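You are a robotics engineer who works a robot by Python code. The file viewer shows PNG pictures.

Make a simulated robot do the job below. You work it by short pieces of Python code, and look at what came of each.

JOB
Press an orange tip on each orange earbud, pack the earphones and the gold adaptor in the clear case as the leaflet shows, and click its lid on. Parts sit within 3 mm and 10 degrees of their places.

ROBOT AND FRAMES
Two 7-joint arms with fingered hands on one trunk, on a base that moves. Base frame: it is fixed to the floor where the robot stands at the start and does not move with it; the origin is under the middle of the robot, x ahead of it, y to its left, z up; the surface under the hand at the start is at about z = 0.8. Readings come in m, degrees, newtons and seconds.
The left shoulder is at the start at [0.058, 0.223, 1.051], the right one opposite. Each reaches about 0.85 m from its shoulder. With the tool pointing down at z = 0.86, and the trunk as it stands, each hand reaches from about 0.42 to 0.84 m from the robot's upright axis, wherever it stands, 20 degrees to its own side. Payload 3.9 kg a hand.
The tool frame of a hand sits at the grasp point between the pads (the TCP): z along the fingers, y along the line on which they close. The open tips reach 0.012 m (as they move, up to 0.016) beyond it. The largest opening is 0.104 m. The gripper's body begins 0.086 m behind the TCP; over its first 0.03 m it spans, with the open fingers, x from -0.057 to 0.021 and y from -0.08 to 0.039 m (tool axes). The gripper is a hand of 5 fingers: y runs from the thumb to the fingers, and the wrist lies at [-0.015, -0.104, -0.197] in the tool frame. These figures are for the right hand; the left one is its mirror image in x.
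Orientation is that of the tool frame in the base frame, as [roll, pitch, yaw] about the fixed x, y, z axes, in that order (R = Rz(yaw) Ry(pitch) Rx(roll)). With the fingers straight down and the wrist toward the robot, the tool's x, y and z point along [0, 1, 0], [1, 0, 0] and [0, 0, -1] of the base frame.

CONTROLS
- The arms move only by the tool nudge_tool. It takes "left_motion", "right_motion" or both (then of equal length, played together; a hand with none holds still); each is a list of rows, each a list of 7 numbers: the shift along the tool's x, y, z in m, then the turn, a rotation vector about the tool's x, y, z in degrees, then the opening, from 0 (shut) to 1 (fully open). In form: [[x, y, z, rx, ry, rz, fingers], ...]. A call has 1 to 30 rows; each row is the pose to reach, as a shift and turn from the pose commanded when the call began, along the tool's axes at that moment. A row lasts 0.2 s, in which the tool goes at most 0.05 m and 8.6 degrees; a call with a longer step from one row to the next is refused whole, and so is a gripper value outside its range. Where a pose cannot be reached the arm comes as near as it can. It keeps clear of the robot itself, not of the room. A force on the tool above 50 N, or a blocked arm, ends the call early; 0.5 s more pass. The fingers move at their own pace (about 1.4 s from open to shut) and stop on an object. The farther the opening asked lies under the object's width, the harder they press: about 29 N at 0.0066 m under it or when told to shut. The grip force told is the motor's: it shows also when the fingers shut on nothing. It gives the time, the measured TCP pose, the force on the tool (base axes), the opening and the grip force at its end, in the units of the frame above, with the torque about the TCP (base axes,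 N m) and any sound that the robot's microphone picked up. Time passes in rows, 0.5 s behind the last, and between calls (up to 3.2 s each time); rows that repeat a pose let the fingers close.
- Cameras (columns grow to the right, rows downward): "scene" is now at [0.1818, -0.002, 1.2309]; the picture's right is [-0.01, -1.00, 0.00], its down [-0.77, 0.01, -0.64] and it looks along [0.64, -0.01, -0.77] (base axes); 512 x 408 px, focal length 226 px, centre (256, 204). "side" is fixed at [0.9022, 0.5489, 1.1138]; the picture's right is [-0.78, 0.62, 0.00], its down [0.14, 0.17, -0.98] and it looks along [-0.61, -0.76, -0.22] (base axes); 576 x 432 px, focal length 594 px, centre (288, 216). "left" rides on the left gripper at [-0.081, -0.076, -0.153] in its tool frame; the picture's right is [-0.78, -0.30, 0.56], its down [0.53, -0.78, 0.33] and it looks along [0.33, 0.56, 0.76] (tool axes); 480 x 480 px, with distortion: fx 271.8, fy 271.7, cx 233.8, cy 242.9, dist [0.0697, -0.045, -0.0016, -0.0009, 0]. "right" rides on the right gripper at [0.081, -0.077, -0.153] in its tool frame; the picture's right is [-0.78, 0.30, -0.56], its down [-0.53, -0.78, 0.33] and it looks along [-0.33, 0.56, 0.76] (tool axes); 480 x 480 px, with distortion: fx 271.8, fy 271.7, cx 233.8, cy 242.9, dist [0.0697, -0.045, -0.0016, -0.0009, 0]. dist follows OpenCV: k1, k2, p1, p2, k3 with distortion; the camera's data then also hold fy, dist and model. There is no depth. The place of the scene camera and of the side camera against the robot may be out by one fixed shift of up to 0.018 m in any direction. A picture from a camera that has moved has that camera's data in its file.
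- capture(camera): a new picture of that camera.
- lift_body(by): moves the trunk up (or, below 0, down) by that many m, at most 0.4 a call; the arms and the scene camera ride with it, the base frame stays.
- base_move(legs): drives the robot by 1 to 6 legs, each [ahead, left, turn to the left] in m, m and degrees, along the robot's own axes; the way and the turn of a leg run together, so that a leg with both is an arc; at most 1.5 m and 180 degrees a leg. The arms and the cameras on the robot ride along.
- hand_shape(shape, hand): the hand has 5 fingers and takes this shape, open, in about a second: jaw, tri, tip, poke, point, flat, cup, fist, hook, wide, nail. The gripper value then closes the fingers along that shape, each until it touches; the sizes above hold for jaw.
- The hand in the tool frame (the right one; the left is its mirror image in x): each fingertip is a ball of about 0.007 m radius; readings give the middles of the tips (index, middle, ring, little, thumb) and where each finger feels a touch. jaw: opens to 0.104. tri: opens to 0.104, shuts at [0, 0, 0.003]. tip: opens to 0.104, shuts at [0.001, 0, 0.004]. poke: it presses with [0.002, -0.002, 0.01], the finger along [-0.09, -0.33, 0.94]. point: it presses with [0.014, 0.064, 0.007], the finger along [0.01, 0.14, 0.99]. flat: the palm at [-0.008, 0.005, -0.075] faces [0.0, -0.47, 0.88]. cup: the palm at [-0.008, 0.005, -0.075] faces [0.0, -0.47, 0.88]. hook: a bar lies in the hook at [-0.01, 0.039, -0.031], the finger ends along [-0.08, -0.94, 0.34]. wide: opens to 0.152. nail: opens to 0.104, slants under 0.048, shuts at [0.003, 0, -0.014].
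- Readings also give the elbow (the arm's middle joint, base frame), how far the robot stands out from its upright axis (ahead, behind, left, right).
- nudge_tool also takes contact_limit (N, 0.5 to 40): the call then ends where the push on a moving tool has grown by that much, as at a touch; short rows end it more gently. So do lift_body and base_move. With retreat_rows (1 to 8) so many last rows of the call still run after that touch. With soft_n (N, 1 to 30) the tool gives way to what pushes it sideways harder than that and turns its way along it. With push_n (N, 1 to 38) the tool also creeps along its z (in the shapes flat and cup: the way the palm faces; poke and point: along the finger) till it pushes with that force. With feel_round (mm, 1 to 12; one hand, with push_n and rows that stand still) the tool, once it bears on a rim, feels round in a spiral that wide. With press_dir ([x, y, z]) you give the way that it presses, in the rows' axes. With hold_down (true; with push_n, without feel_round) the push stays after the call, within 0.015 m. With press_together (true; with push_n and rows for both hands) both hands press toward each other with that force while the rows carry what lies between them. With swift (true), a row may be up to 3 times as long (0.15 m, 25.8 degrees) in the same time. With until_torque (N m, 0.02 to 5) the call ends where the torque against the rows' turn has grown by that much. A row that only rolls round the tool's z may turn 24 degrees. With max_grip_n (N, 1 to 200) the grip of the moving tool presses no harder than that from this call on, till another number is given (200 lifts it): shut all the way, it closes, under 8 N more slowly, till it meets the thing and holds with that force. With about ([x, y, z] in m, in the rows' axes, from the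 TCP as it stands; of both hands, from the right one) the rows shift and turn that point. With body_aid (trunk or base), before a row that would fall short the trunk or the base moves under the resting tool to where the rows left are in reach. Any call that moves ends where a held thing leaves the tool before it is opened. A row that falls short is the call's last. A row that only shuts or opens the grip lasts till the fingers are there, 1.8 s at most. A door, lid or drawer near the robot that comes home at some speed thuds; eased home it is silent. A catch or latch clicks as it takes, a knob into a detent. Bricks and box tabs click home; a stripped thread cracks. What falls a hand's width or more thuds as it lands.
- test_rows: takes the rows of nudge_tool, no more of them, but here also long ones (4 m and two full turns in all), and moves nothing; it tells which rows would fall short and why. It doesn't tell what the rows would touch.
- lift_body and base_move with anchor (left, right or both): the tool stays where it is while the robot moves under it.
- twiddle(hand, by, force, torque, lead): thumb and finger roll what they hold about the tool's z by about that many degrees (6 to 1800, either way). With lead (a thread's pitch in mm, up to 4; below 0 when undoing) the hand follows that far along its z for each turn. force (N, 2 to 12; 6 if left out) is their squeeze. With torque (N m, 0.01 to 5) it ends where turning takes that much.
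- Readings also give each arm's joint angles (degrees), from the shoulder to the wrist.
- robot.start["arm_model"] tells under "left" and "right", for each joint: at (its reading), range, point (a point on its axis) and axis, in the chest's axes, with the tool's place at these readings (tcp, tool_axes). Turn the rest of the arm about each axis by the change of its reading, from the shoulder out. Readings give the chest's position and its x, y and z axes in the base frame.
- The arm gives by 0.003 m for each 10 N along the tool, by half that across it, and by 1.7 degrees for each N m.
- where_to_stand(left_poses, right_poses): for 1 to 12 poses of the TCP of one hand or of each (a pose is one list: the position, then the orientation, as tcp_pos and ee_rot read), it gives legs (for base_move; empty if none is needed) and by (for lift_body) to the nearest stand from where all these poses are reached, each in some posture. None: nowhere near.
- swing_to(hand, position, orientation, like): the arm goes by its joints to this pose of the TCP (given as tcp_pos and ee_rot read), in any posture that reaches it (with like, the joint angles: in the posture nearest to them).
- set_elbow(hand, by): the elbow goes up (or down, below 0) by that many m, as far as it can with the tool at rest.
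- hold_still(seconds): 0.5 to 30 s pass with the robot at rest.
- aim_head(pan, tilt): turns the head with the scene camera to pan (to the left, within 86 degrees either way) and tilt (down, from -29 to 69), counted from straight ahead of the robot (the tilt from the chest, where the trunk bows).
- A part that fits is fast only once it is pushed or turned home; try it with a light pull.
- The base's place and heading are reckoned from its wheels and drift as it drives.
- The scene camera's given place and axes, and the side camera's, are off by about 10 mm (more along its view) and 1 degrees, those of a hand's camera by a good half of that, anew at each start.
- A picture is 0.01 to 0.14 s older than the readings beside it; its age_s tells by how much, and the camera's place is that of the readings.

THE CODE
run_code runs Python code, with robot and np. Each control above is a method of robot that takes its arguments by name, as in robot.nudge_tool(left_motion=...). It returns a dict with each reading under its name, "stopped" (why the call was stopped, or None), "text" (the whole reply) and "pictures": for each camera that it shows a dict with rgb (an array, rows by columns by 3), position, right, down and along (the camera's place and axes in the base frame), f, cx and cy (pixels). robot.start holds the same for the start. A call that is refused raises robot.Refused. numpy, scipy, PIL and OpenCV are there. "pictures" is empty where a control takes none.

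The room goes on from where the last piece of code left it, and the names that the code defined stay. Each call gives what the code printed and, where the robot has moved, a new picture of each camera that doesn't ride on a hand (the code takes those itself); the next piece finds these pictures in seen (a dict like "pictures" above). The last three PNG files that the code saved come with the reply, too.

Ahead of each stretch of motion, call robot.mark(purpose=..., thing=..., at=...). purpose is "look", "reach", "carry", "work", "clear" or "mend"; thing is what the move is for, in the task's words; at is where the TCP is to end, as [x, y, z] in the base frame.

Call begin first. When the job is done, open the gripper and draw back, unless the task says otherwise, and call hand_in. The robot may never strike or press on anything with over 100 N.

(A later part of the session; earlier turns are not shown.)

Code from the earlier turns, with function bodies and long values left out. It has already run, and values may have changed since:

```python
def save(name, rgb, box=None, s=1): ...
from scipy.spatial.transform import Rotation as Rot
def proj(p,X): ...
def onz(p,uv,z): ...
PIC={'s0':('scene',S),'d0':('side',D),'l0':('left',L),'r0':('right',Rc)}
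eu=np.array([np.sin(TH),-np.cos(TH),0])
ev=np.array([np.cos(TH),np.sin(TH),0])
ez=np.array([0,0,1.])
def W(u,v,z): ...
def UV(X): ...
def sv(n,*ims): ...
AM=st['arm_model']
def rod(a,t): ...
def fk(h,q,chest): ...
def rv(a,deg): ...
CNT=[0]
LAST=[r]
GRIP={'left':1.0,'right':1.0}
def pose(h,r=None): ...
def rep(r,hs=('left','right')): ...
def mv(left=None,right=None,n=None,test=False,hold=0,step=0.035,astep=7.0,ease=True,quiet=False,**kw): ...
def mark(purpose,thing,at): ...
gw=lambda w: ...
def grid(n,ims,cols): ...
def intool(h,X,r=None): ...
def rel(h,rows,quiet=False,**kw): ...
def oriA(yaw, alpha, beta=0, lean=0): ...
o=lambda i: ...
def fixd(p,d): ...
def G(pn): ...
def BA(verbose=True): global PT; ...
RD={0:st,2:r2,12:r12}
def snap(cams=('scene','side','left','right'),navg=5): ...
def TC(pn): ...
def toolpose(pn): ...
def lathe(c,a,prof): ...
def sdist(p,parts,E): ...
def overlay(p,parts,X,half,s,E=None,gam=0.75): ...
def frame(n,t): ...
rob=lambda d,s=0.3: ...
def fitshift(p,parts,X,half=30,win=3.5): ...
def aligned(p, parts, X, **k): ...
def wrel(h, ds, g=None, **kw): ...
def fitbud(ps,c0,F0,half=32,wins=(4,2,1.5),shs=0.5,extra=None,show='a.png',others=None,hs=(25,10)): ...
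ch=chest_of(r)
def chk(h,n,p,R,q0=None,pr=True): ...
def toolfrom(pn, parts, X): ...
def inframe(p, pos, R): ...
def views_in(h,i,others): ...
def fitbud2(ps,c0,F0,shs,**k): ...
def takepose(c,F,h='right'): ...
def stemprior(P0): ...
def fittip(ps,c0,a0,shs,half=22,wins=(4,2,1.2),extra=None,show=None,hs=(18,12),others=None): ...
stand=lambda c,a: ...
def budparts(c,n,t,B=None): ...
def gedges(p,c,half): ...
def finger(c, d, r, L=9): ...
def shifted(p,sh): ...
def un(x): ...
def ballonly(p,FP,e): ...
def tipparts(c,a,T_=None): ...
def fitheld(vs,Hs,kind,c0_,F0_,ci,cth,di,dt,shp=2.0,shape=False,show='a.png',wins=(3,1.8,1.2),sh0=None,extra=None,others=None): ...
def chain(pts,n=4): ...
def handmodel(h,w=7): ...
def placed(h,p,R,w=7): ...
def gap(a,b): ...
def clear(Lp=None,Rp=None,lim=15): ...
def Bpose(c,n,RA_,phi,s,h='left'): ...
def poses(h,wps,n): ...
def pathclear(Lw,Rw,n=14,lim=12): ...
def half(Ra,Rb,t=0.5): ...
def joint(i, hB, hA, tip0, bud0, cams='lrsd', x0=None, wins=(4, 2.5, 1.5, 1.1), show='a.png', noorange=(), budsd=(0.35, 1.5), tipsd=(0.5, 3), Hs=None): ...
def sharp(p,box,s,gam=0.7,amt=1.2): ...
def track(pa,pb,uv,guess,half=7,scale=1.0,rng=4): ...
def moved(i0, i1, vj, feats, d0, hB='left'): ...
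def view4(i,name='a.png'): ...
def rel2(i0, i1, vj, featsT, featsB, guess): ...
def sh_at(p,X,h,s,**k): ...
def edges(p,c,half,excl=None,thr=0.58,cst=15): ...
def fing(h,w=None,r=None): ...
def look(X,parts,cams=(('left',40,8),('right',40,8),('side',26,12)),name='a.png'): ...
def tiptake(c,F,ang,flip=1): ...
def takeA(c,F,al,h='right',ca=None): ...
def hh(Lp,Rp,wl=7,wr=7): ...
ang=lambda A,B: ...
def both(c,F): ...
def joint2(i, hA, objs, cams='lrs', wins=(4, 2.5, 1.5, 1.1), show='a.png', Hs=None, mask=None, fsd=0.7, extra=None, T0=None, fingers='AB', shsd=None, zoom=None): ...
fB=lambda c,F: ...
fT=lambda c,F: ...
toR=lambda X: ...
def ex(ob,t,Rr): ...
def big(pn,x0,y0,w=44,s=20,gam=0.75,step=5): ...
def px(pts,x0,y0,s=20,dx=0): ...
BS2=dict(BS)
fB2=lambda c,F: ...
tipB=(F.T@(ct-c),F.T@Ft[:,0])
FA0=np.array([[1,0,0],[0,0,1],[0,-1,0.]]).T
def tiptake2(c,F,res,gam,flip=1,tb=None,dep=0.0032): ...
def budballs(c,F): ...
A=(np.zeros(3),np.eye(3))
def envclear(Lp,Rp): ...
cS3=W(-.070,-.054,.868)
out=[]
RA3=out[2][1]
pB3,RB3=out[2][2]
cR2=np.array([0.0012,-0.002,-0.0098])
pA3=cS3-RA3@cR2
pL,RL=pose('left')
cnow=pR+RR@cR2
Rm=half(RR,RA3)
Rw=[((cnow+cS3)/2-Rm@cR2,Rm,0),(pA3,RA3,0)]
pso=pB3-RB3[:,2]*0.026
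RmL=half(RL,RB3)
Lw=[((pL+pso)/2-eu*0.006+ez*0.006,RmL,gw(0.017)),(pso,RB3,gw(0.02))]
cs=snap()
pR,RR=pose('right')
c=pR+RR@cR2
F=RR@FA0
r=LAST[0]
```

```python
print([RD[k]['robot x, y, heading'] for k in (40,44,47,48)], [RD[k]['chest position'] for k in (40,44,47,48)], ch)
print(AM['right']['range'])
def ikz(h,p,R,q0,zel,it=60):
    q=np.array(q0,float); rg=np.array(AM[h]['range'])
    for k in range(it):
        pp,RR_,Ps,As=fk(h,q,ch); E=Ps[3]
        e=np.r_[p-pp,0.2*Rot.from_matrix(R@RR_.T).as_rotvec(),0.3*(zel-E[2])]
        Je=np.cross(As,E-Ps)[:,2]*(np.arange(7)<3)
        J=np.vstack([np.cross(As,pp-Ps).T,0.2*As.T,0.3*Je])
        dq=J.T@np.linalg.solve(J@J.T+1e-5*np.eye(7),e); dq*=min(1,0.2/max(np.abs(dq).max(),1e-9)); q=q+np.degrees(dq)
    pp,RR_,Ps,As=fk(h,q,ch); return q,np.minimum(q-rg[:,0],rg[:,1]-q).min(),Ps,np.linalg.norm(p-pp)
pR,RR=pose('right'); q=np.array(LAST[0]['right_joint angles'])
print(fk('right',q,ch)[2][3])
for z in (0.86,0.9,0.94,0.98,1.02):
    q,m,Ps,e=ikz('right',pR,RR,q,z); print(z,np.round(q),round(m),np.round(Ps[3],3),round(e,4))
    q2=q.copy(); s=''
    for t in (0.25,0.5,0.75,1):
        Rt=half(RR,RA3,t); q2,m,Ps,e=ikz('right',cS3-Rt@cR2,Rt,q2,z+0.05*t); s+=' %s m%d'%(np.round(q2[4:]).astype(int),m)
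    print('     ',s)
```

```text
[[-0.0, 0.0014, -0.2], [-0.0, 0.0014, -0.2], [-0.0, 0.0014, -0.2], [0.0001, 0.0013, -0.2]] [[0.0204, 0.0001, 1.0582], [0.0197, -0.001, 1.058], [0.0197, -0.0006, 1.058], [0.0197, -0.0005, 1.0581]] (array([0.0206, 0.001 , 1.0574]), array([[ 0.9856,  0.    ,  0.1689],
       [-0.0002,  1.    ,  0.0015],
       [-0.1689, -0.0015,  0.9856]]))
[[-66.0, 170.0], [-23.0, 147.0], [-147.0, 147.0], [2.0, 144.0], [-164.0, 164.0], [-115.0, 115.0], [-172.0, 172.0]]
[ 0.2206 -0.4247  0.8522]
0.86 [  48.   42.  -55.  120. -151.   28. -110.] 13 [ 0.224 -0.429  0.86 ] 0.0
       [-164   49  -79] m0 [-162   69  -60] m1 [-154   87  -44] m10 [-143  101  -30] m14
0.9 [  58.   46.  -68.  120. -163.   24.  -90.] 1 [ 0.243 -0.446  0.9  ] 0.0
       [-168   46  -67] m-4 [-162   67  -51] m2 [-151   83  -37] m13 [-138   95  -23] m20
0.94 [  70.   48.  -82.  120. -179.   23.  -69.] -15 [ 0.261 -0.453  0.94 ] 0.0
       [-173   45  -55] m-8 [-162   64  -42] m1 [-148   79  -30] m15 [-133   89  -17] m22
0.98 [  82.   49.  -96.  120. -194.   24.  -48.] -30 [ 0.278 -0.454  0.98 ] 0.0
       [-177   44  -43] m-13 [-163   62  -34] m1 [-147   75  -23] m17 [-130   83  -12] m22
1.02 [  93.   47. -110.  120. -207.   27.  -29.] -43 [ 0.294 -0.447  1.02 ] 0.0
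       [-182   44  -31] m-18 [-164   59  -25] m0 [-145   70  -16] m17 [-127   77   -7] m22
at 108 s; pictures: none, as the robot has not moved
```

```python
def simik(h,q0,P_,lam=0.0,wts=None):
    q=np.array(q0,float); rg=np.array(AM[h]['range']); out=[]; Wt=np.diag(wts if wts is not None else np.ones(7))
    for p,R in P_:
        for k in range(4):
            pp,RR_,Ps,As=fk(h,q,ch); e=np.r_[p-pp,0.2*Rot.from_matrix(R@RR_.T).as_rotvec()]
            J=np.vstack([np.cross(As,pp-Ps).T,0.2*As.T]); Ji=Wt@J.T@np.linalg.inv(J@Wt@J.T+1e-6*np.eye(6))
            s=(q-rg.mean(1))/((rg[:,1]-rg[:,0])/2)
            q=q+np.degrees(Ji@e+(np.eye(7)-Ji@J)@(-lam*s**3)*(k==0))
        Ps=fk(h,q,ch)[2]; out.append((q.copy(),Ps[3],Ps[5],np.minimum(q-rg[:,0],rg[:,1]-q).min()))
    return out
def interp(a,b,n): return [(a[0]+(b[0]-a[0])*t,half(a[1],b[1],t)) for t in np.arange(1,n+1)/n]
for h in ('right','left'):
  for a,b in ((43,44),(44,45),(47,48)):
    for lam in (0,0.03):
        o=simik(h,RD[a][h+'_joint angles'],interp(pose(h,RD[a]),pose(h,RD[b]),10),lam)[-1]
        print(h,a,b,lam,np.round(o[0]),np.round(o[1][2],3),'real',np.round(RD[b][h+'_joint angles']),RD[b][h+'_elbow'][2])
print(RD[43]['right_joint angles'],RD[43]['right_elbow'])
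```

```text
right 43 44 0 [  60.   49.  -63.  118. -125.   26. -115.] 0.914 real [  60.   48.  -63.  118. -126.   26. -114.] 0.9137
right 43 44 0.03 [  61.   49.  -63.  118. -125.   26. -115.] 0.915 real [  60.   48.  -63.  118. -126.   26. -114.] 0.9137
right 44 45 0 [  53.   45.  -61.  117. -143.   19. -120.] 0.88 real [  52.   44.  -60.  118. -143.   19. -120.] 0.8784
right 44 45 0.03 [  53.   44.  -60.  117. -143.   19. -121.] 0.879 real [  52.   44.  -60.  118. -143.   19. -120.] 0.8784
right 47 48 0 [  46.   41.  -53.  120. -149.   29. -113.] 0.854 real [  46.   41.  -52.  121. -149.   30. -112.] 0.8521
right 47 48 0.03 [  46.   41.  -52.  120. -148.   29. -114.] 0.851 real [  46.   41.  -52.  121. -149.   30. -112.] 0.8521
left 43 44 0 [ 48.  26. -33. 113.  56. -80.  63.] 0.824 real [ 47.  25. -32. 113.  56. -80.  62.] 0.8246
left 43 44 0.03 [ 49.  27. -35. 113.  57. -78.  64.] 0.831 real [ 47.  25. -32. 113.  56. -80.  62.] 0.8246
left 44 45 0 [ 47.  25. -32. 113.  56. -80.  62.] 0.821 real [ 47.  25. -32. 113.  56. -80.  62.] 0.8246
left 44 45 0.03 [ 48.  26. -33. 113.  57. -79.  63.] 0.826 real [ 47.  25. -32. 113.  56. -80.  62.] 0.8246
left 47 48 0 [ 49.  27. -28. 111.  62. -85.  66.] 0.833 real [ 49.  27. -28. 111.  62. -85.  66.] 0.8333
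left 47 48 0.03 [ 50.  28. -29. 111.  63. -83.  67.] 0.838 real [ 49.  27. -28. 111.  62. -85.  66.] 0.8333
[73.4, 61.8, -61.2, 121.4, -94.4, 43.1, -122.7] [0.2141, -0.5012, 0.9834]
at 108 s; pictures: none, as the robot has not moved
```

```python
def tablegap(E,Wr):
    t=np.linspace(0,1,9)[:,None]; U=UV(E+(Wr-E)*t); rr=0.062-0.012*t[:,0]
    d=np.linalg.norm(U-np.clip(U,[-0.29,-0.175,0.0],[0.39,0.43,0.80]),axis=1)-rr
    return d.min()*1000
def armclear(h,wps,q0=None,n=16,pr=True):
    o=simik(h,LAST[0][h+'_joint angles'] if q0 is None else q0,poses(h,wps,n))
    g=[tablegap(x[1],x[2]) for x in o]; m=[x[3] for x in o]
    if pr: print(h,'forearm-table min %d (row %d) end %d | margin min %d end %d | elbow z end %.3f'%(min(g),np.argmin(g),g[-1],min(m),m[-1],o[-1][1][2]),np.round(o[-1][0]))
    return min(g),min(m),o
q=np.array(LAST[0]['right_joint angles']); Ps=fk('right',q,ch)[2]; print('now',tablegap(Ps[3],Ps[5]))
qe=ikz('right',pR,RR,q,0.885)[0]; Ps=fk('right',qe,ch)[2]; print('raised',tablegap(Ps[3],Ps[5]),np.round(qe))
cnow=pR+RR@cR2
for nm,RAx in (('3',out[2][1]),('1',out[0][1])):
  for dl,ep in ((0,0),(20,0),(0,20),(20,20),(30,30),(10,35)):
    for t in (0.15,):
        Rm=rv(ez,dl)@rv(ev,-ep)@half(RR,RAx,t); Rm2=rv(ez,dl*0.6)@rv(ev,-ep*0.6)@half(RR,RAx,0.6)
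        Rw=[(cnow+ez*0.004-Rm@cR2,Rm,0),(cS3-Rm2@cR2,Rm2,0),(cS3-RAx@cR2,RAx,0)]
        for nq,qq in (('as is',q),('raised',qe)):
            print(nm,dl,ep,nq,end=' '); armclear('right',Rw,qq)
```

```text
now 0.044693987105236255
raised 29.163139096976405 [  54.   45.  -63.  120. -158.   26.  -98.]
3 0 0 as is right forearm-table min -62 (row 7) end -61 | margin min -3 end -3 | elbow z end 0.801 [  47.    4.  -38.  121. -168.  114.  -60.]
3 0 0 raised right forearm-table min -32 (row 12) end -31 | margin min 0 end 4 | elbow z end 0.830 [  54.   12.  -46.  121. -158.  111.  -49.]
3 20 0 as is right forearm-table min -1 (row 15) end -1 | margin min 7 end 7 | elbow z end 0.861 [  60.   17.  -53.  121. -151.  107.  -40.]
3 20 0 raised right forearm-table min 23 (row 15) end 23 | margin min 11 end 11 | elbow z end 0.886 [  66.   21.  -58.  121. -146.  104.  -34.]
3 0 20 as is right forearm-table min -38 (row 15) end -38 | margin min 3 end 3 | elbow z end 0.824 [  52.   10.  -44.  121. -160.  112.  -51.]
3 0 20 raised right forearm-table min 3 (row 15) end 3 | margin min 7 end 8 | elbow z end 0.865 [  61.   18.  -54.  121. -150.  107.  -39.]
3 20 20 as is right forearm-table min 16 (row 15) end 16 | margin min 10 end 10 | elbow z end 0.879 [  64.   20.  -57.  121. -148.  105.  -36.]
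3 20 20 raised right forearm-table min 53 (row 0) end 75 | margin min 13 end 18 | elbow z end 0.938 [  76.   25.  -70.  121. -139.   97.  -25.]
3 30 30 as is right forearm-table min 26 (row 0) end 56 | margin min 15 end 15 | elbow z end 0.918 [  72.   24.  -65.  121. -141.   99.  -28.]
3 30 30 raised right forearm-table min 59 (row 0) end 137 | margin min 14 end 22 | elbow z end 0.999 [  89.   28.  -83.  121. -132.   88.  -16.]
3 10 35 as is right forearm-table min -3 (row 15) end -3 | margin min 7 end 7 | elbow z end 0.859 [  60.   17.  -52.  121. -151.  107.  -41.]
3 10 35 raised right forearm-table min 46 (row 0) end 52 | margin min 10 end 15 | elbow z end 0.915 [  71.   24.  -65.  121. -142.  100.  -29.]
1 0 0 as is right forearm-table min -62 (row 9) end -56 | margin min 0 end 0 | elbow z end 0.805 [  48.    5.  -34.  119. -156.  114.  -50.]
1 0 0 raised right forearm-table min -26 (row 13) end -25 | margin min 4 end 6 | elbow z end 0.836 [  55.   14.  -42.  119. -146.  108.  -39.]
1 20 0 as is right forearm-table min 17 (row 15) end 17 | margin min 14 end 14 | elbow z end 0.880 [  64.   22.  -53.  119. -137.  101.  -29.]
1 20 0 raised right forearm-table min 43 (row 15) end 43 | margin min 14 end 18 | elbow z end 0.906 [  69.   25.  -59.  119. -133.   96.  -25.]
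1 0 20 as is right forearm-table min -39 (row 15) end -39 | margin min 4 end 4 | elbow z end 0.822 [  52.   11.  -39.  119. -150.  111.  -43.]
1 0 20 raised right forearm-table min 3 (row 15) end 3 | margin min 8 end 11 | elbow z end 0.865 [  61.   20.  -50.  119. -140.  103.  -32.]
1 20 20 as is right forearm-table min 21 (row 0) end 24 | margin min 15 end 15 | elbow z end 0.887 [  65.   23.  -55.  119. -136.   99.  -28.]
1 20 20 raised right forearm-table min 55 (row 0) end 88 | margin min 13 end 25 | elbow z end 0.950 [  78.   29.  -69.  119. -128.   89.  -18.]
1 30 30 as is right forearm-table min 27 (row 0) end 63 | margin min 21 end 21 | elbow z end 0.925 [  73.   27.  -63.  119. -131.   93.  -22.]
1 30 30 raised right forearm-table min 60 (row 0) end 145 | margin min 15 end 25 | elbow z end 1.007 [  90.   32.  -83.  119. -123.   79.  -12.]
1 10 35 as is right forearm-table min -5 (row 15) end -5 | margin min 10 end 10 | elbow z end 0.857 [  59.   18.  -47.  119. -141.  105.  -34.]
1 10 35 raised right forearm-table min 47 (row 0) end 53 | margin min 10 end 20 | elbow z end 0.916 [  71.   26.  -61.  119. -132.   95.  -23.]
at 108 s; pictures: none, as the robot has not moved
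```

```python
mark('mend','right elbow',pR)
r=robot.set_elbow(hand='right',by=0.033); LAST[0]=r; rep(r,['right']); print(r['right_elbow'])
pR,RR=pose('right'); pL,RL=pose('left'); cnow=pR+RR@cR2; GRIP['left']=gw(0.014)
Rm=rv(ez,20)@rv(ev,-20)@half(RR,RA3,0.15); Rm2=rv(ez,12)@rv(ev,-12)@half(RR,RA3,0.6)
Rw=[(cnow+ez*0.004-Rm@cR2,Rm,0),(cS3-Rm2@cR2,Rm2,0),(cS3-RA3@cR2,RA3,0)]
RmL=half(RL,RB3); Lw=[((pL+pso)/2-eu*0.008+ez*0.004,RmL,gw(0.017)),(pso,RB3,gw(0.02))]
armclear('right',Rw); armclear('left',Lw); pathclear(Lw,Rw,n=20,lim=25); t=mv(Lw,Rw,test=True)
```

```text
stopped: None | clock 108.4 | {'right_touch': [[0.0024, 0.0039, -0.0102], None, None, None, [-0.0001, -0.0065, -0.011]], 'the right forearm leant on something, up to 15 N': '', 'stops so far': 1}
right uvz [-75.2324 -56.6498 856.8   ] rot [143.3, -42.4, 128.6] F [0.2, 0.4, 0.0] T [-0.04, -0.01, 0.01] w 0.0063 gf 7.2 idx [0.005, 0.0088, -0.0143] th [0.0035, -0.0129, -0.0147] q [53.2, 44.4, -61.7, 120.6, -157.5, 26.3, -99.4]
[0.2338, -0.4384, 0.882]
right forearm-table min 48 (row 0) end 67 | margin min 13 end 17 | elbow z end 0.930 [  75.   25.  -68.  121. -140.   98.  -26.]
left forearm-table min 71 (row 15) end 71 | margin min 16 end 16 | elbow z end 0.813 [ 47.  18. -19. 101.  74. -98. 122.]
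clearance {'Lcurl-tray': (17, 14), 'Lindex-Rindex': (23, 4), 'Lindex-tray': (17, 18), 'Lcurl-adaptor': (15, 19), 'Lthumb-Rthumb': (17, 19)}
20 every row is in reach
left fingertips at the last pose, as now bent (base frame): [[0.504, 0.038, 0.861], [0.494, 0.072, 0.88], [0.478, 0.083, 0.881], [0.468, 0.09, 0.88], [0.498, 0.038, 0.89]]
right fingertips at the last pose, as now bent (base frame): [[0.495, -0.005, 0.868], [0.466, -0.03, 0.896], [0.45, -0.037, 0.891], [0.439, -0.044, 0.888], [0.481, 0.009, 0.878]]
at 108 s; pictures: scene, side
```

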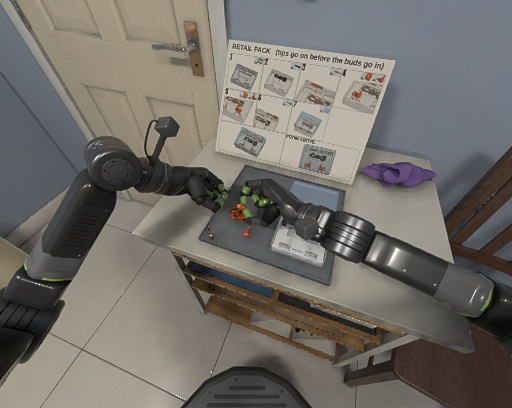

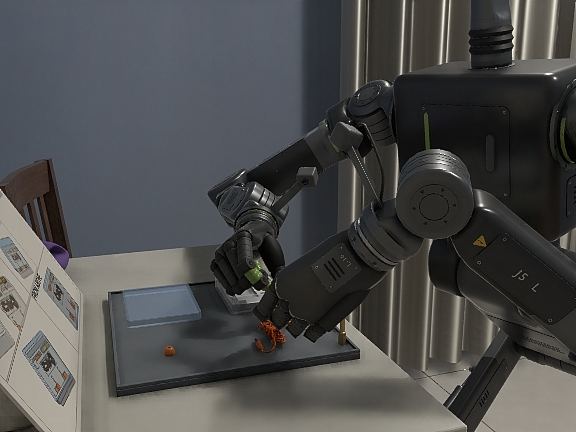

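```python
mark('mend','orange tip',pB3)
r=mv(Lw,Rw); print(r['right_elbow'],r['left_elbow'])
cs=snap(); i=CNT[0]
pR,RR=pose('right'); c=pR+RR@cR2; F=RR@FA0
look(c+F[:,0]*0.010,budparts(c,F[:,0],F[:,1],BS2)+tipparts(c+F@tipB[0],F@tipB[1])+fing('left')+fing('right'),cams=(('left',40,8),('right',40,8),('scene',20,16)))
```

```text
stopped: None | clock 112.9 | {'right_touch': [[0.0021, 0.0039, -0.0105], None, None, None, [0.0018, -0.0072, -0.0098]], "left joints allow a turn about the tool's z of": [260.0, -100.0], "right joints allow a turn about the tool's z of": [250.0, -40.0], 'stops so far': 1}
left uvz [-90.6369 -51.2461 873.5   ] rot [-95.9, 11.2, 172.1] F [-0.3, 1.2, 0.6] T [0.01, 0.0, 0.01] w 0.0182 gf 0.1 idx [-0.0027, 0.0165, -0.0128] th [-0.0024, -0.0173, -0.015] q [46.6, 18.0, -18.8, 101.9, 73.9, -97.6, 122.6]
right uvz [-76.004  -52.3447 861.    ] rot [-144.6, -36.3, 17.0] F [0.0, 0.1, 0.2] T [0.02, -0.02, -0.03] w 0.006 gf 7.0 idx [0.005, 0.0088, -0.0143] th [0.0035, -0.0129, -0.0147] q [73.5, 24.5, -66.9, 121.2, -140.6, 98.6, -27.1]
[0.336, -0.3409, 0.9274] [0.2585, 0.3185, 0.8091]
snap 49
at 113 s; pictures: scene, side, a.png
```

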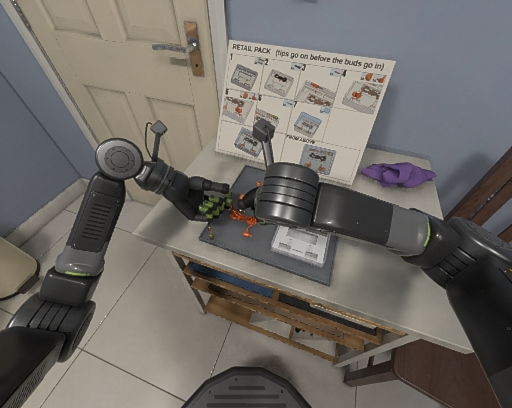

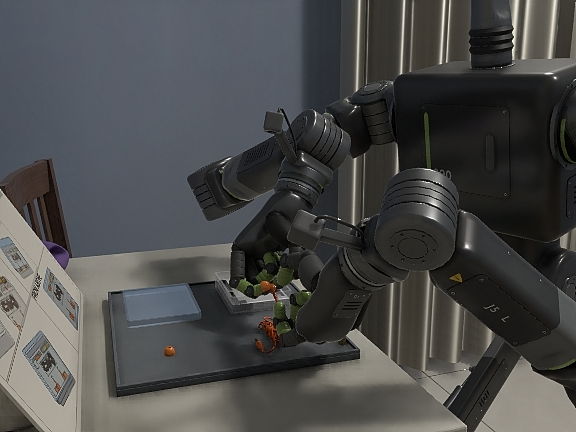

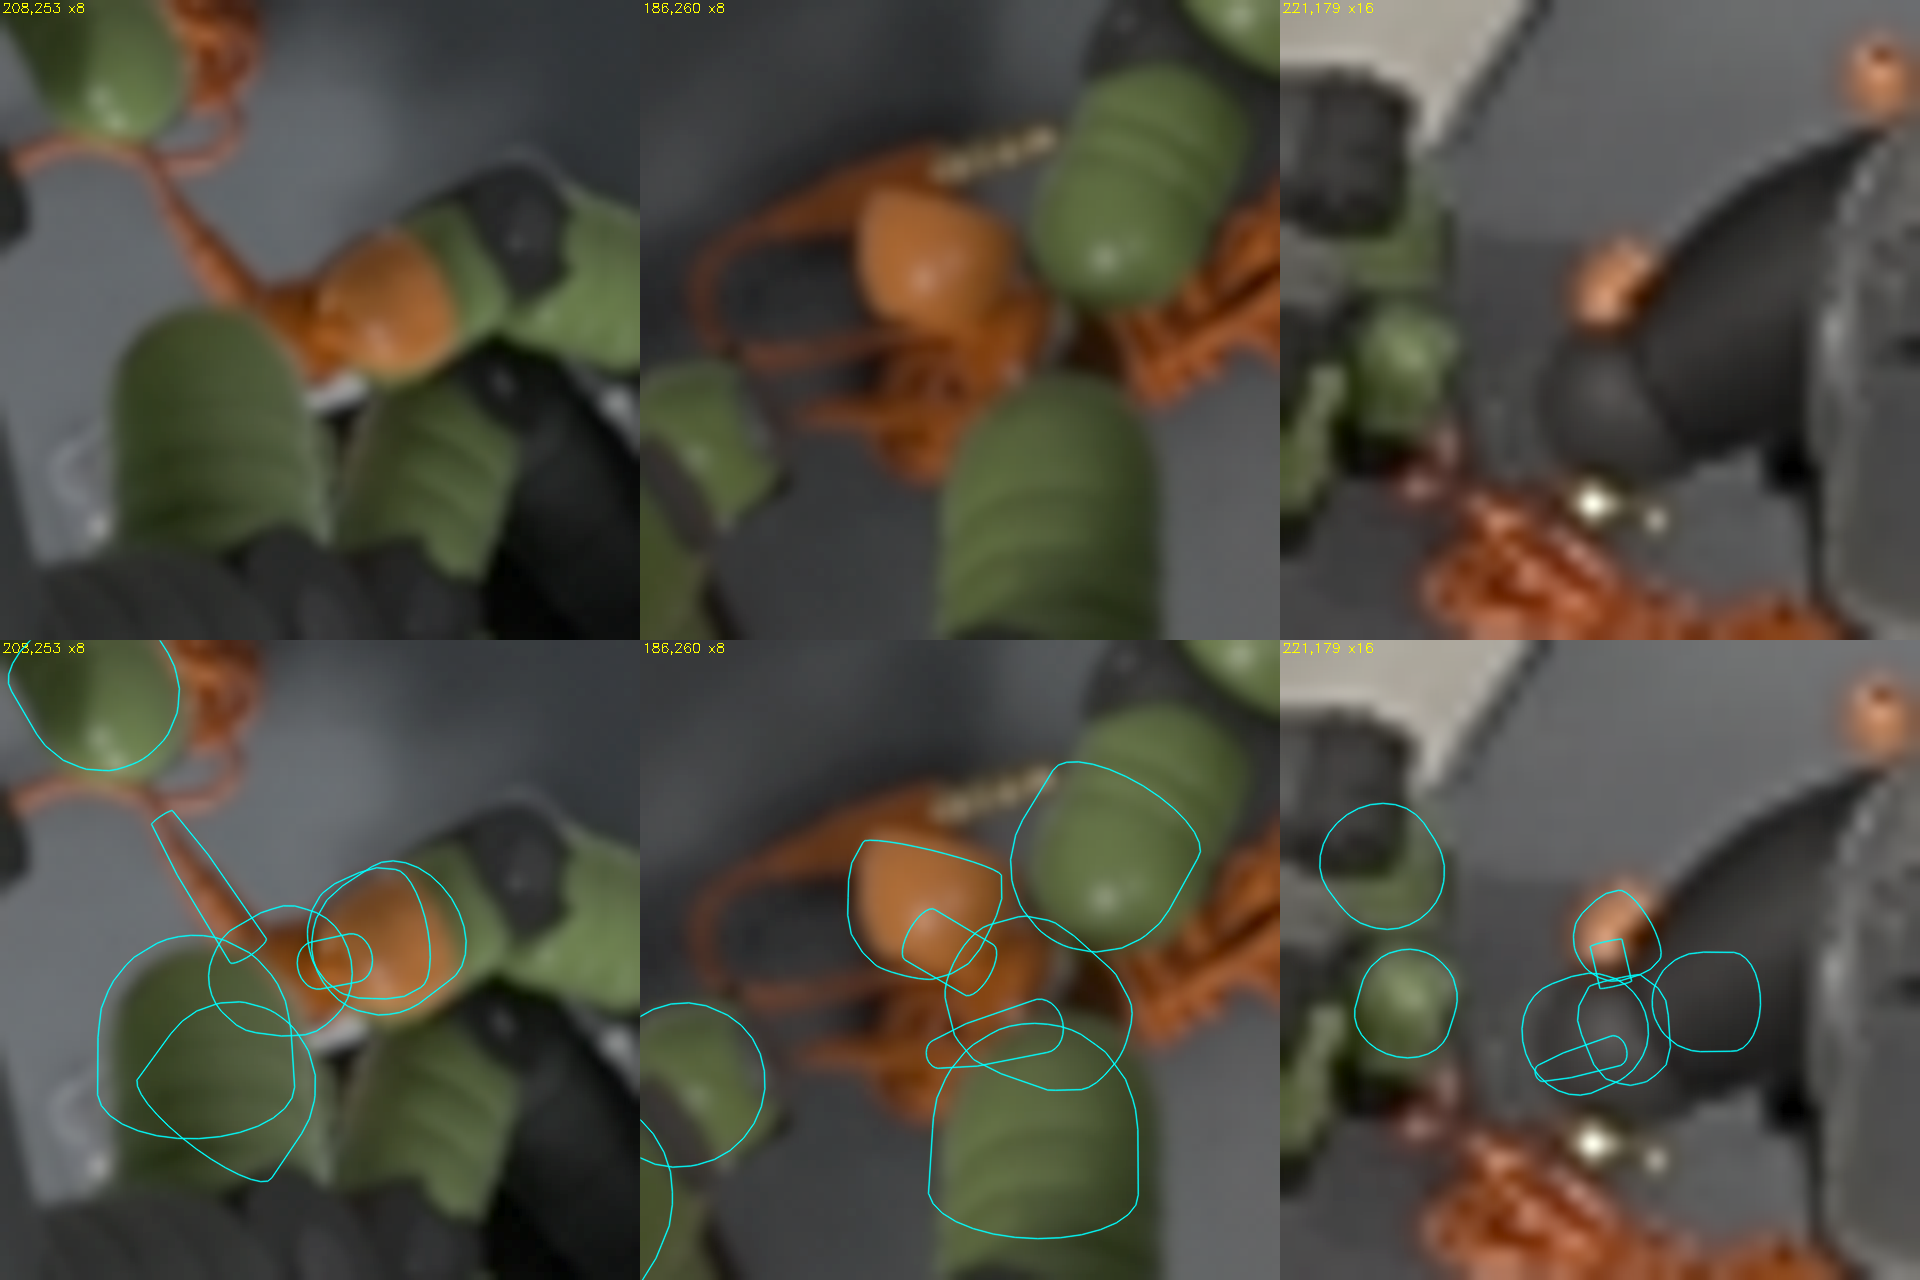

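```python
print(proj(cs['side'],c+F[:,0]*0.010))
grid('a.png',[big('l49',230,268,44,18),big('r48',208,278,44,18),big('r49',206,276,44,18),big('d49',248,268,44,18,gam=0.9)],2)
```

```text
[[269.1898 285.6346]]
at 113 s; pictures: a.png
```

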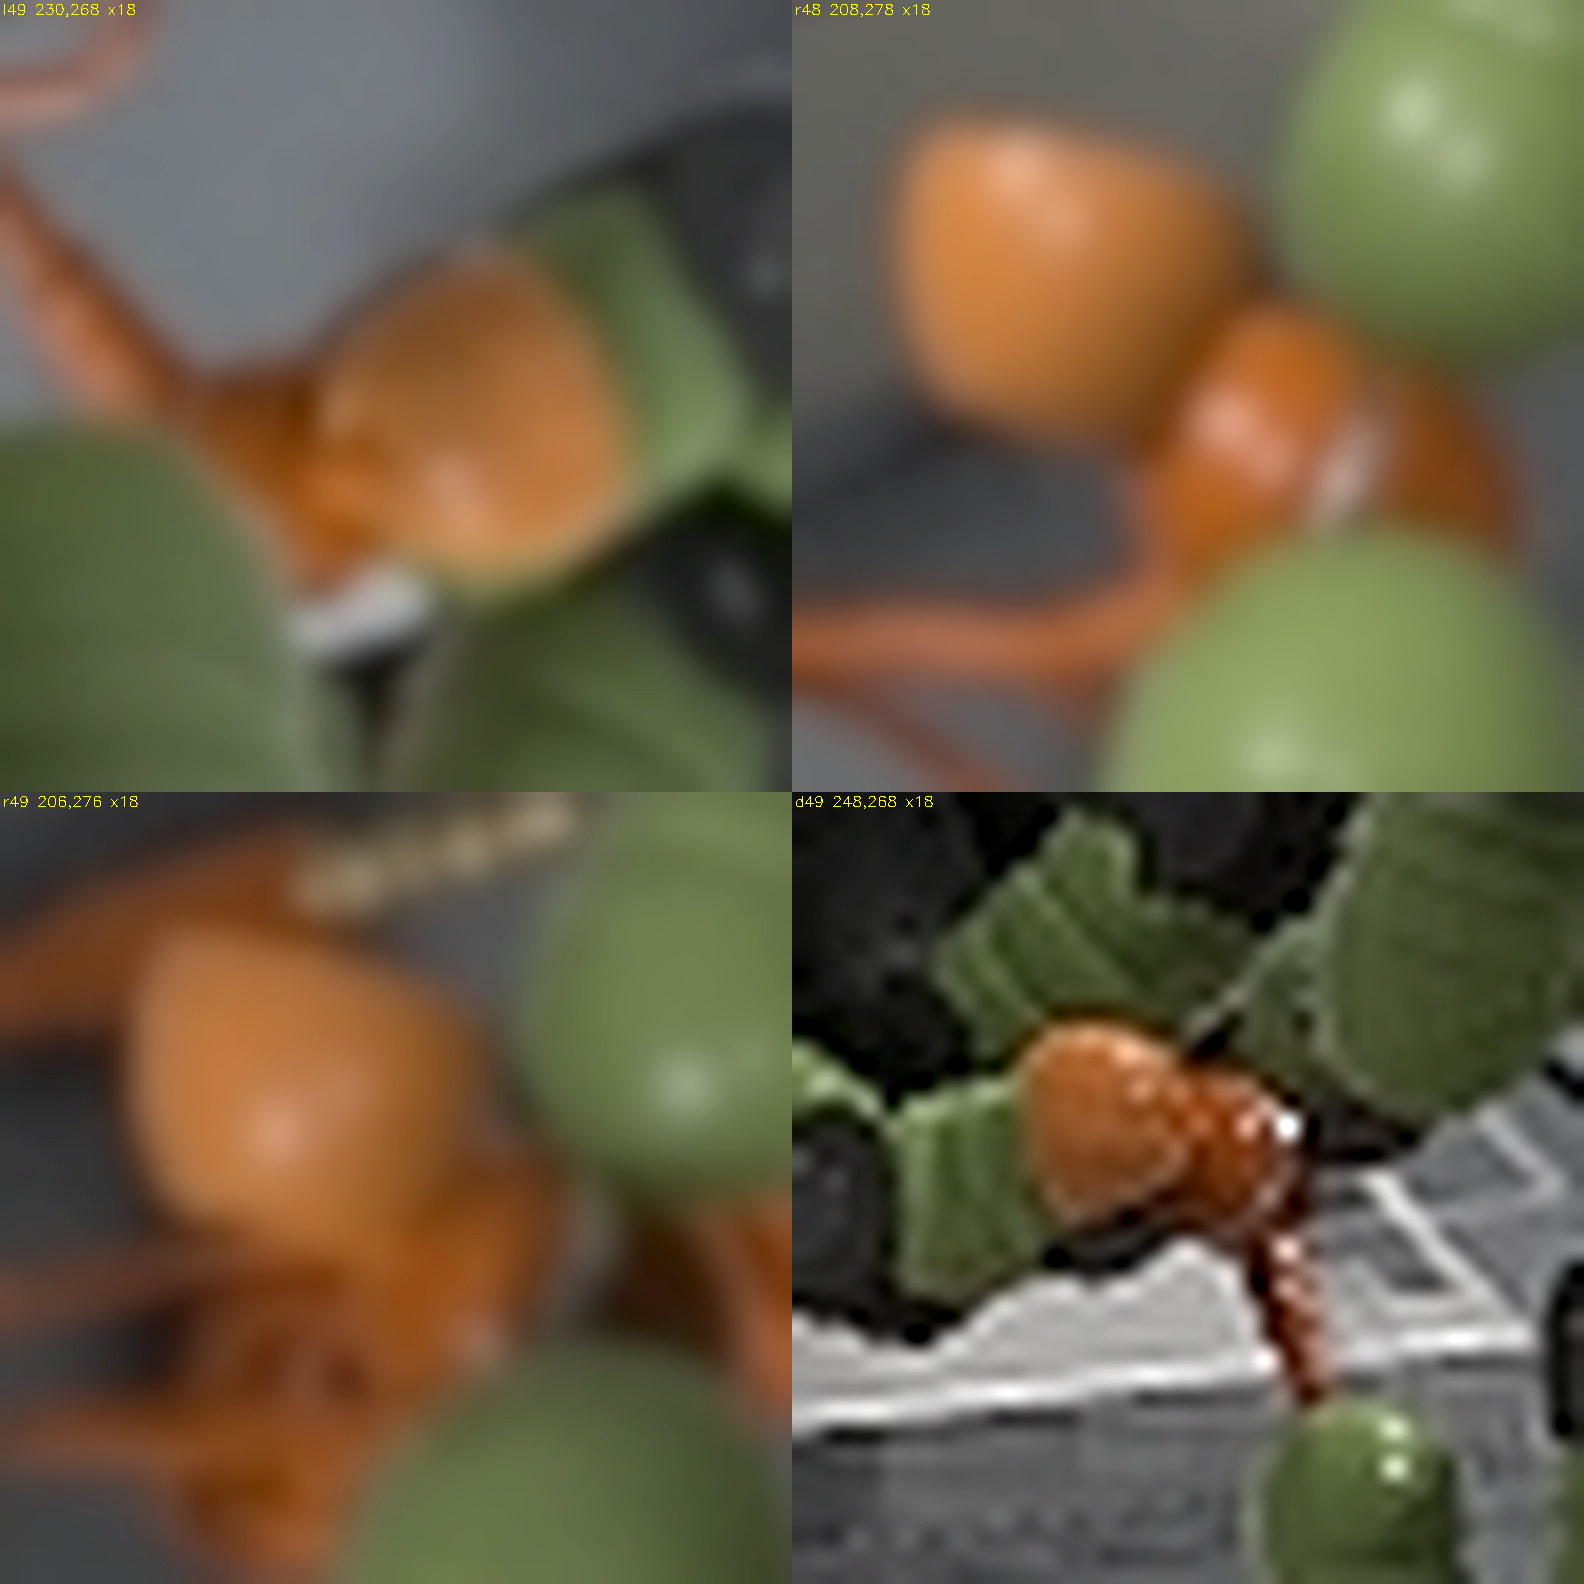

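```python
def px2(pts,x0,y0,s,dx=0,dy=0): return (np.array(pts,float)-[dx,dy]+0.5)/s-0.5+[x0,y0]
man={'l':[px2([(260,370),(310,365),(300,590),(350,575),(60,215),(130,300),(20,310),(70,390)],230,268,18),px2([(480,240),(420,265),(360,320),(325,400),(440,575),(500,590),(580,555),(635,490),(620,400),(580,310),(530,255)],230,268,18)],
 'r':[px2([(540,1160),(400,1390)],206,276,18,0,792),px2([(190,925),(145,970),(125,1060),(140,1160),(185,1220),(260,1260),(330,1275),(300,940),(400,985),(470,1040),(480,1120)],206,276,18,0,792)],
 'd':[px2([(1240,1070),(1285,1110),(1200,1220),(1250,1290),(1290,1400),(1315,1270),(1335,1380)],248,268,18,792,792),px2([(1090,1020),(1040,1045),(1015,1095),(1030,1165),(1070,1225),(1130,1210),(1180,1170),(1185,1060),(1140,1030)],248,268,18,792,792)]}
J=joint2(49,'right',[[fB2,cR2,FA0,0.8,6],[fT,cR2+FA0@tipB[0],FA0@frame(tipB[1],np.array([1,0,0.])),3,20]],cams='lrd',manual=man,wins=(5,3,2,1.5),zoom=0.7)
(c,F),(ct,Ft)=J['ob']; print('tip in bud',F.T@(ct-c)*1000,F.T@Ft[:,0])
```

```text
dt [-0.4   0.98  0.27] A fingers [[4.8, 8.9, -15.1], [3.6, -12.7, -15.2]] B fingers [[-2.6, 16.6, -13.0], [-2.6, -17.6, -14.5]] shifts [-0.  -0.1 -0.4 -0.1 -0.7 -0.4]
  in right [-0.4 -2.4 -9.7] [ 0.999 -0.043 -0.011] [ 0.01 -0.    1.  ] | in left [ 8.5  1.5 19.8] [-0.805 -0.431 -0.406] [-0.07  0.75 -0.66]
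  in right [ 17.1   2.9 -12.1] [-0.181 -0.777  0.603] [ 0.98 -0.17  0.07] | in left [-8.9 -4.6 18. ] [ 0.543  0.125 -0.831] [-0.72 -0.43 -0.54]
tip in bud [17.352  -2.1959 -6.0179] [-0.1537  0.6025  0.7832]
at 113 s; pictures: a.png
```

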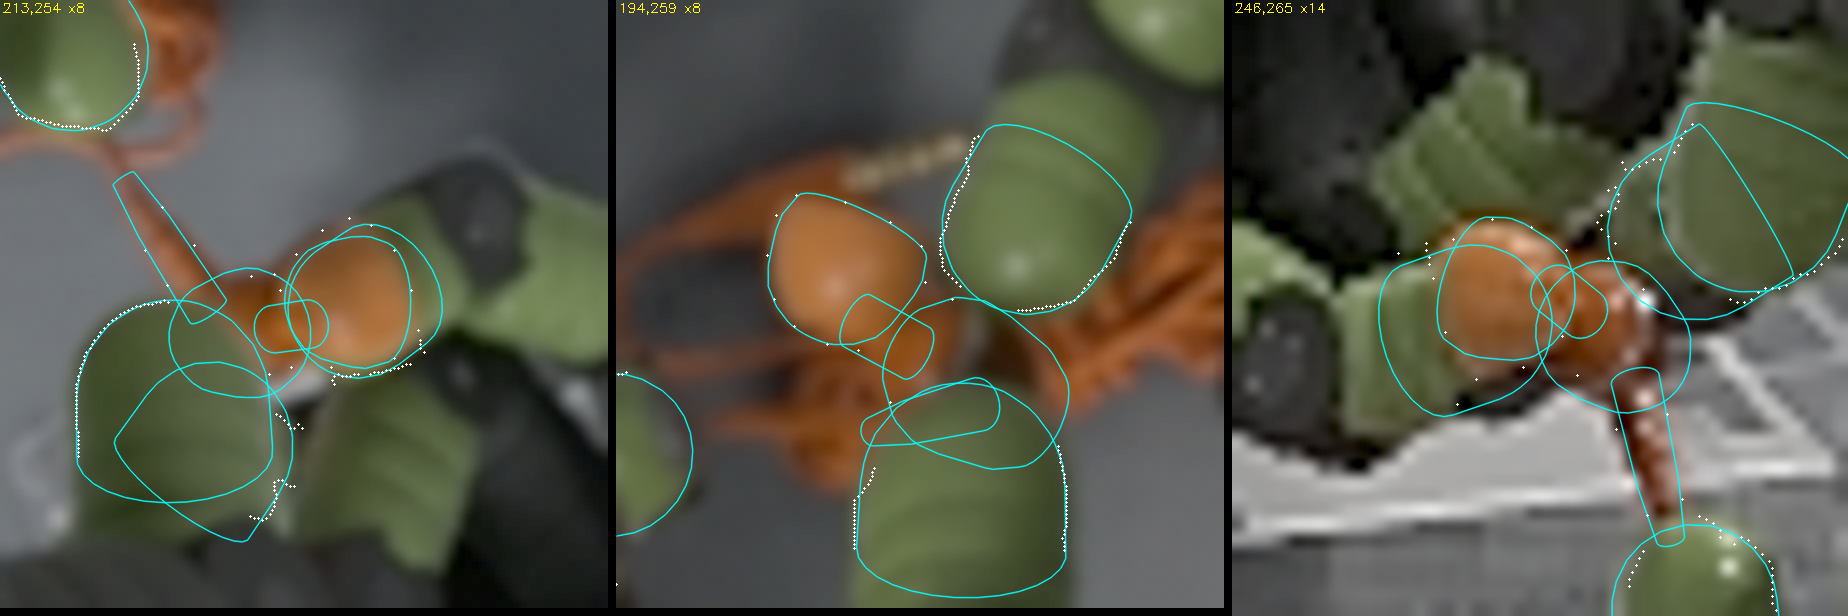

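```python
t_,Rr=J['t'],J['R']   # left tool in right tool
ctL=(ct-t_)@Rr; aL=Ft[:,0]@Rr; cen=ctL+aL*0.004+[0,0.0004,0]
for rx in (0,5,10):
  for ry in (0,-8):
    Rd=Rot.from_rotvec(np.radians([rx,ry,0])).as_matrix()
    for dep in (-0.010,-0.011):
        pd=cen-Rd@np.array([-0.0034,-0.0018,dep]); B=(t_+Rr@pd,Rr@Rd); M=placed('left',*B,9)
        print(rx,ry,dep,np.round(aL@Rd,2),np.round(pd*1000,1),[(float(a),b) for a,b in hh(B,A,9,7)[:2]],float(hh(B,A,17,7)[0][0]),'bud',[round(float(gap(M[k],budballs(c,F))),1) for k in ('index','thumb')])
```

```text
0 0 -0.01 [ 0.54  0.13 -0.83] [-3.3 -1.9 24.7] [(4.0, 'Lthumb-Rthumb'), (5.2, 'Lcurl-Rthumb')] 5.2 bud [3.6, 5.4]
0 0 -0.011 [ 0.54  0.13 -0.83] [-3.3 -1.9 25.7] [(3.7, 'Lthumb-Rthumb'), (4.5, 'Lcurl-Rthumb')] 4.5 bud [3.2, 5.0]
0 -8 -0.01 [ 0.42  0.13 -0.9 ] [-4.8 -1.9 25.1] [(2.7, 'Lcurl-Rthumb'), (3.2, 'Lthumb-Rthumb')] 2.7 bud [3.1, 5.0]
0 -8 -0.011 [ 0.42  0.13 -0.9 ] [-4.9 -1.9 26.1] [(2.2, 'Lcurl-Rthumb'), (3.0, 'Lthumb-Rthumb')] 2.2 bud [2.9, 4.6]
5 0 -0.01 [ 0.54  0.05 -0.84] [-3.3 -2.8 24.8] [(4.2, 'Lthumb-Rthumb'), (4.8, 'Lindex-Rindex')] 5.7 bud [3.3, 5.4]
5 0 -0.011 [ 0.54  0.05 -0.84] [-3.3 -2.9 25.8] [(3.8, 'Lthumb-Rthumb'), (3.9, 'Lindex-Rindex')] 5.2 bud [2.9, 5.0]
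5 -8 -0.01 [ 0.42  0.05 -0.91] [-4.8 -2.8 25.2] [(3.4, 'Lthumb-Rthumb'), (4.3, 'Lcurl-Rthumb')] 4.3 bud [2.9, 5.0]
5 -8 -0.011 [ 0.42  0.05 -0.91] [-4.9 -2.9 26.2] [(3.2, 'Lthumb-Rthumb'), (3.7, 'Lcurl-Rthumb')] 3.7 bud [2.6, 4.7]
10 0 -0.01 [ 0.54 -0.02 -0.84] [-3.3 -3.7 24.9] [(3.9, 'Lindex-Rindex'), (4.4, 'Lthumb-Rthumb')] 5.0 bud [3.0, 5.4]
10 0 -0.011 [ 0.54 -0.02 -0.84] [-3.3 -3.9 25.8] [(3.0, 'Lindex-Rindex'), (4.0, 'Lthumb-Rthumb')] 4.2 bud [2.6, 5.1]
10 -8 -0.01 [ 0.42 -0.03 -0.91] [-4.8 -3.7 25.2] [(3.5, 'Lthumb-Rthumb'), (3.7, 'Lindex-Rindex')] 4.8 bud [2.7, 5.0]
10 -8 -0.011 [ 0.42 -0.03 -0.91] [-4.9 -3.9 26.2] [(2.9, 'Lindex-Rindex'), (3.3, 'Lthumb-Rthumb')] 4.0 bud [2.4, 4.7]
at 113 s; pictures: none, as the robot has not moved
```

```python
Rd=Rot.from_rotvec(np.radians([3,0,0])).as_matrix(); pd=cen-Rd@np.array([-0.0034,-0.0018,-0.0105])
pL,RL=pose('left'); pg,Rg=pL+RL@pd,RL@Rd
HANK=np.array([[*W(u/1000,-0.050,0.815),0.009] for u in range(-95,-45,8)]+[[*W(u/1000,-0.028,0.812),0.004] for u in range(-115,-72,6)])
M=placed('left',pg,Rg,17); print({k:round(float(gap(v,HANK)),1) for k,v in M.items()},clear((pg,Rg),None,25))
Lw=[(pL+RL@(pd*[1,1,0.35]),Rg,gw(0.018)),(pg,Rg,gw(0.018))]
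g,m,o=armclear('left',Lw)
if min(gap(v,HANK) for v in M.values())>2 and g>20:
    r=mv(left=Lw,step=0.012,contact_limit=2.0)
    cs=snap(); i=CNT[0]
    J2=joint2(i,'right',[[fB2,c,F,0.01,0.01],[fT,ct,Ft,0.01,0.01]],cams='lrd',wins=(3,2,1.5),zoom=0.7,show='b.png')
    sv('a.png',big('l%d'%i,195,245,80,8),big('r%d'%i,185,262,80,8),big('d%d'%i,248,266,45,14,gam=0.9))
```

```text
{'index': 1.5, 'thumb': 60.5, 'curl': 4.1, 'palm': 48.0, 'cam': 176.5} [('Lindex-tray', 15), ('Lcurl-adaptor', 16), ('Lcurl-tray', 16), ('Lpalm-adaptor', 20), ('Lpalm-tray', 24)]
left forearm-table min 61 (row 15) end 61 | margin min 17 end 19 | elbow z end 0.807 [ 46.  15. -20. 100.  73. -95. 123.]
at 113 s; pictures: none, as the robot has not moved
```

```python
pR,RR=pose('right'); up=ez*0.006
Lw=[(pL+RL@(pd*[1,1,0.35])+up*0.4,Rg,gw(0.018)),(pg+up,Rg,gw(0.018))]; Rw=[(pR+up,RR,0)]
mark('mend','orange tip',pg+up)
r=mv(Lw,Rw,step=0.012,contact_limit=2.0)
cs=snap(); i=CNT[0]
J2=joint2(i,'right',[[fB2,c,F,0.01,0.01],[fT,ct,Ft,0.01,0.01]],cams='lrd',wins=(3,2,1.5),zoom=0.7,show='b.png')
sv('a.png',big('l%d'%i,195,245,80,8),big('r%d'%i,185,262,80,8),big('d%d'%i,248,262,45,14,gam=0.9))
```

```text
stopped: None | clock 114.5 | {'right_touch': [[0.0019, 0.0036, -0.0099], None, None, None, [0.0022, -0.0078, -0.0104]], "left joints allow a turn about the tool's z of": [260.0, -100.0], "right joints allow a turn about the tool's z of": [260.0, -40.0], 'stops so far': 1}
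left uvz [-66.5046 -41.2721 878.7   ] rot [-92.8, 11.1, 171.9] F [1.5, 0.5, 0.4] T [0.01, 0.0, -0.02] w 0.0198 gf 0.1 idx [-0.0026, 0.0158, -0.0141] th [-0.0024, -0.0173, -0.015] q [46.9, 15.0, -19.7, 100.5, 74.0, -95.8, 123.0]
right uvz [-76.5674 -51.7023 864.5   ] rot [-144.8, -36.3, 17.1] F [-0.5, -0.2, -1.1] T [0.0, 0.02, 0.0] w 0.0061 gf 7.1 idx [0.005, 0.0088, -0.0143] th [0.0035, -0.0129, -0.0147] q [74.2, 24.3, -66.4, 121.2, -139.8, 99.2, -27.3]
snap 50
dt [ 1.63 -1.    0.49] A fingers [[4.5, 9.1, -14.2], [3.5, -12.6, -15.0]] B fingers [[-3.1, 16.4, -13.8], [-2.5, -18.0, -15.0]] shifts [-0.1  0.  -0.3 -0.1  0.6 -0.2]
  in right [-0.4 -2.4 -9.7] [ 0.999 -0.043 -0.011] [ 0.01 -0.    1.  ] | in left [12.5  4.4 -5.3] [-0.801 -0.456 -0.387] [-0.07  0.71 -0.7 ]
  in right [ 17.1   2.9 -12.1] [-0.181 -0.777  0.603] [ 0.98 -0.17  0.07] | in left [-4.9 -1.9 -6.9] [ 0.548  0.08  -0.833] [-0.72 -0.46 -0.52]
at 114 s; pictures: scene, side, b.png, a.png
```

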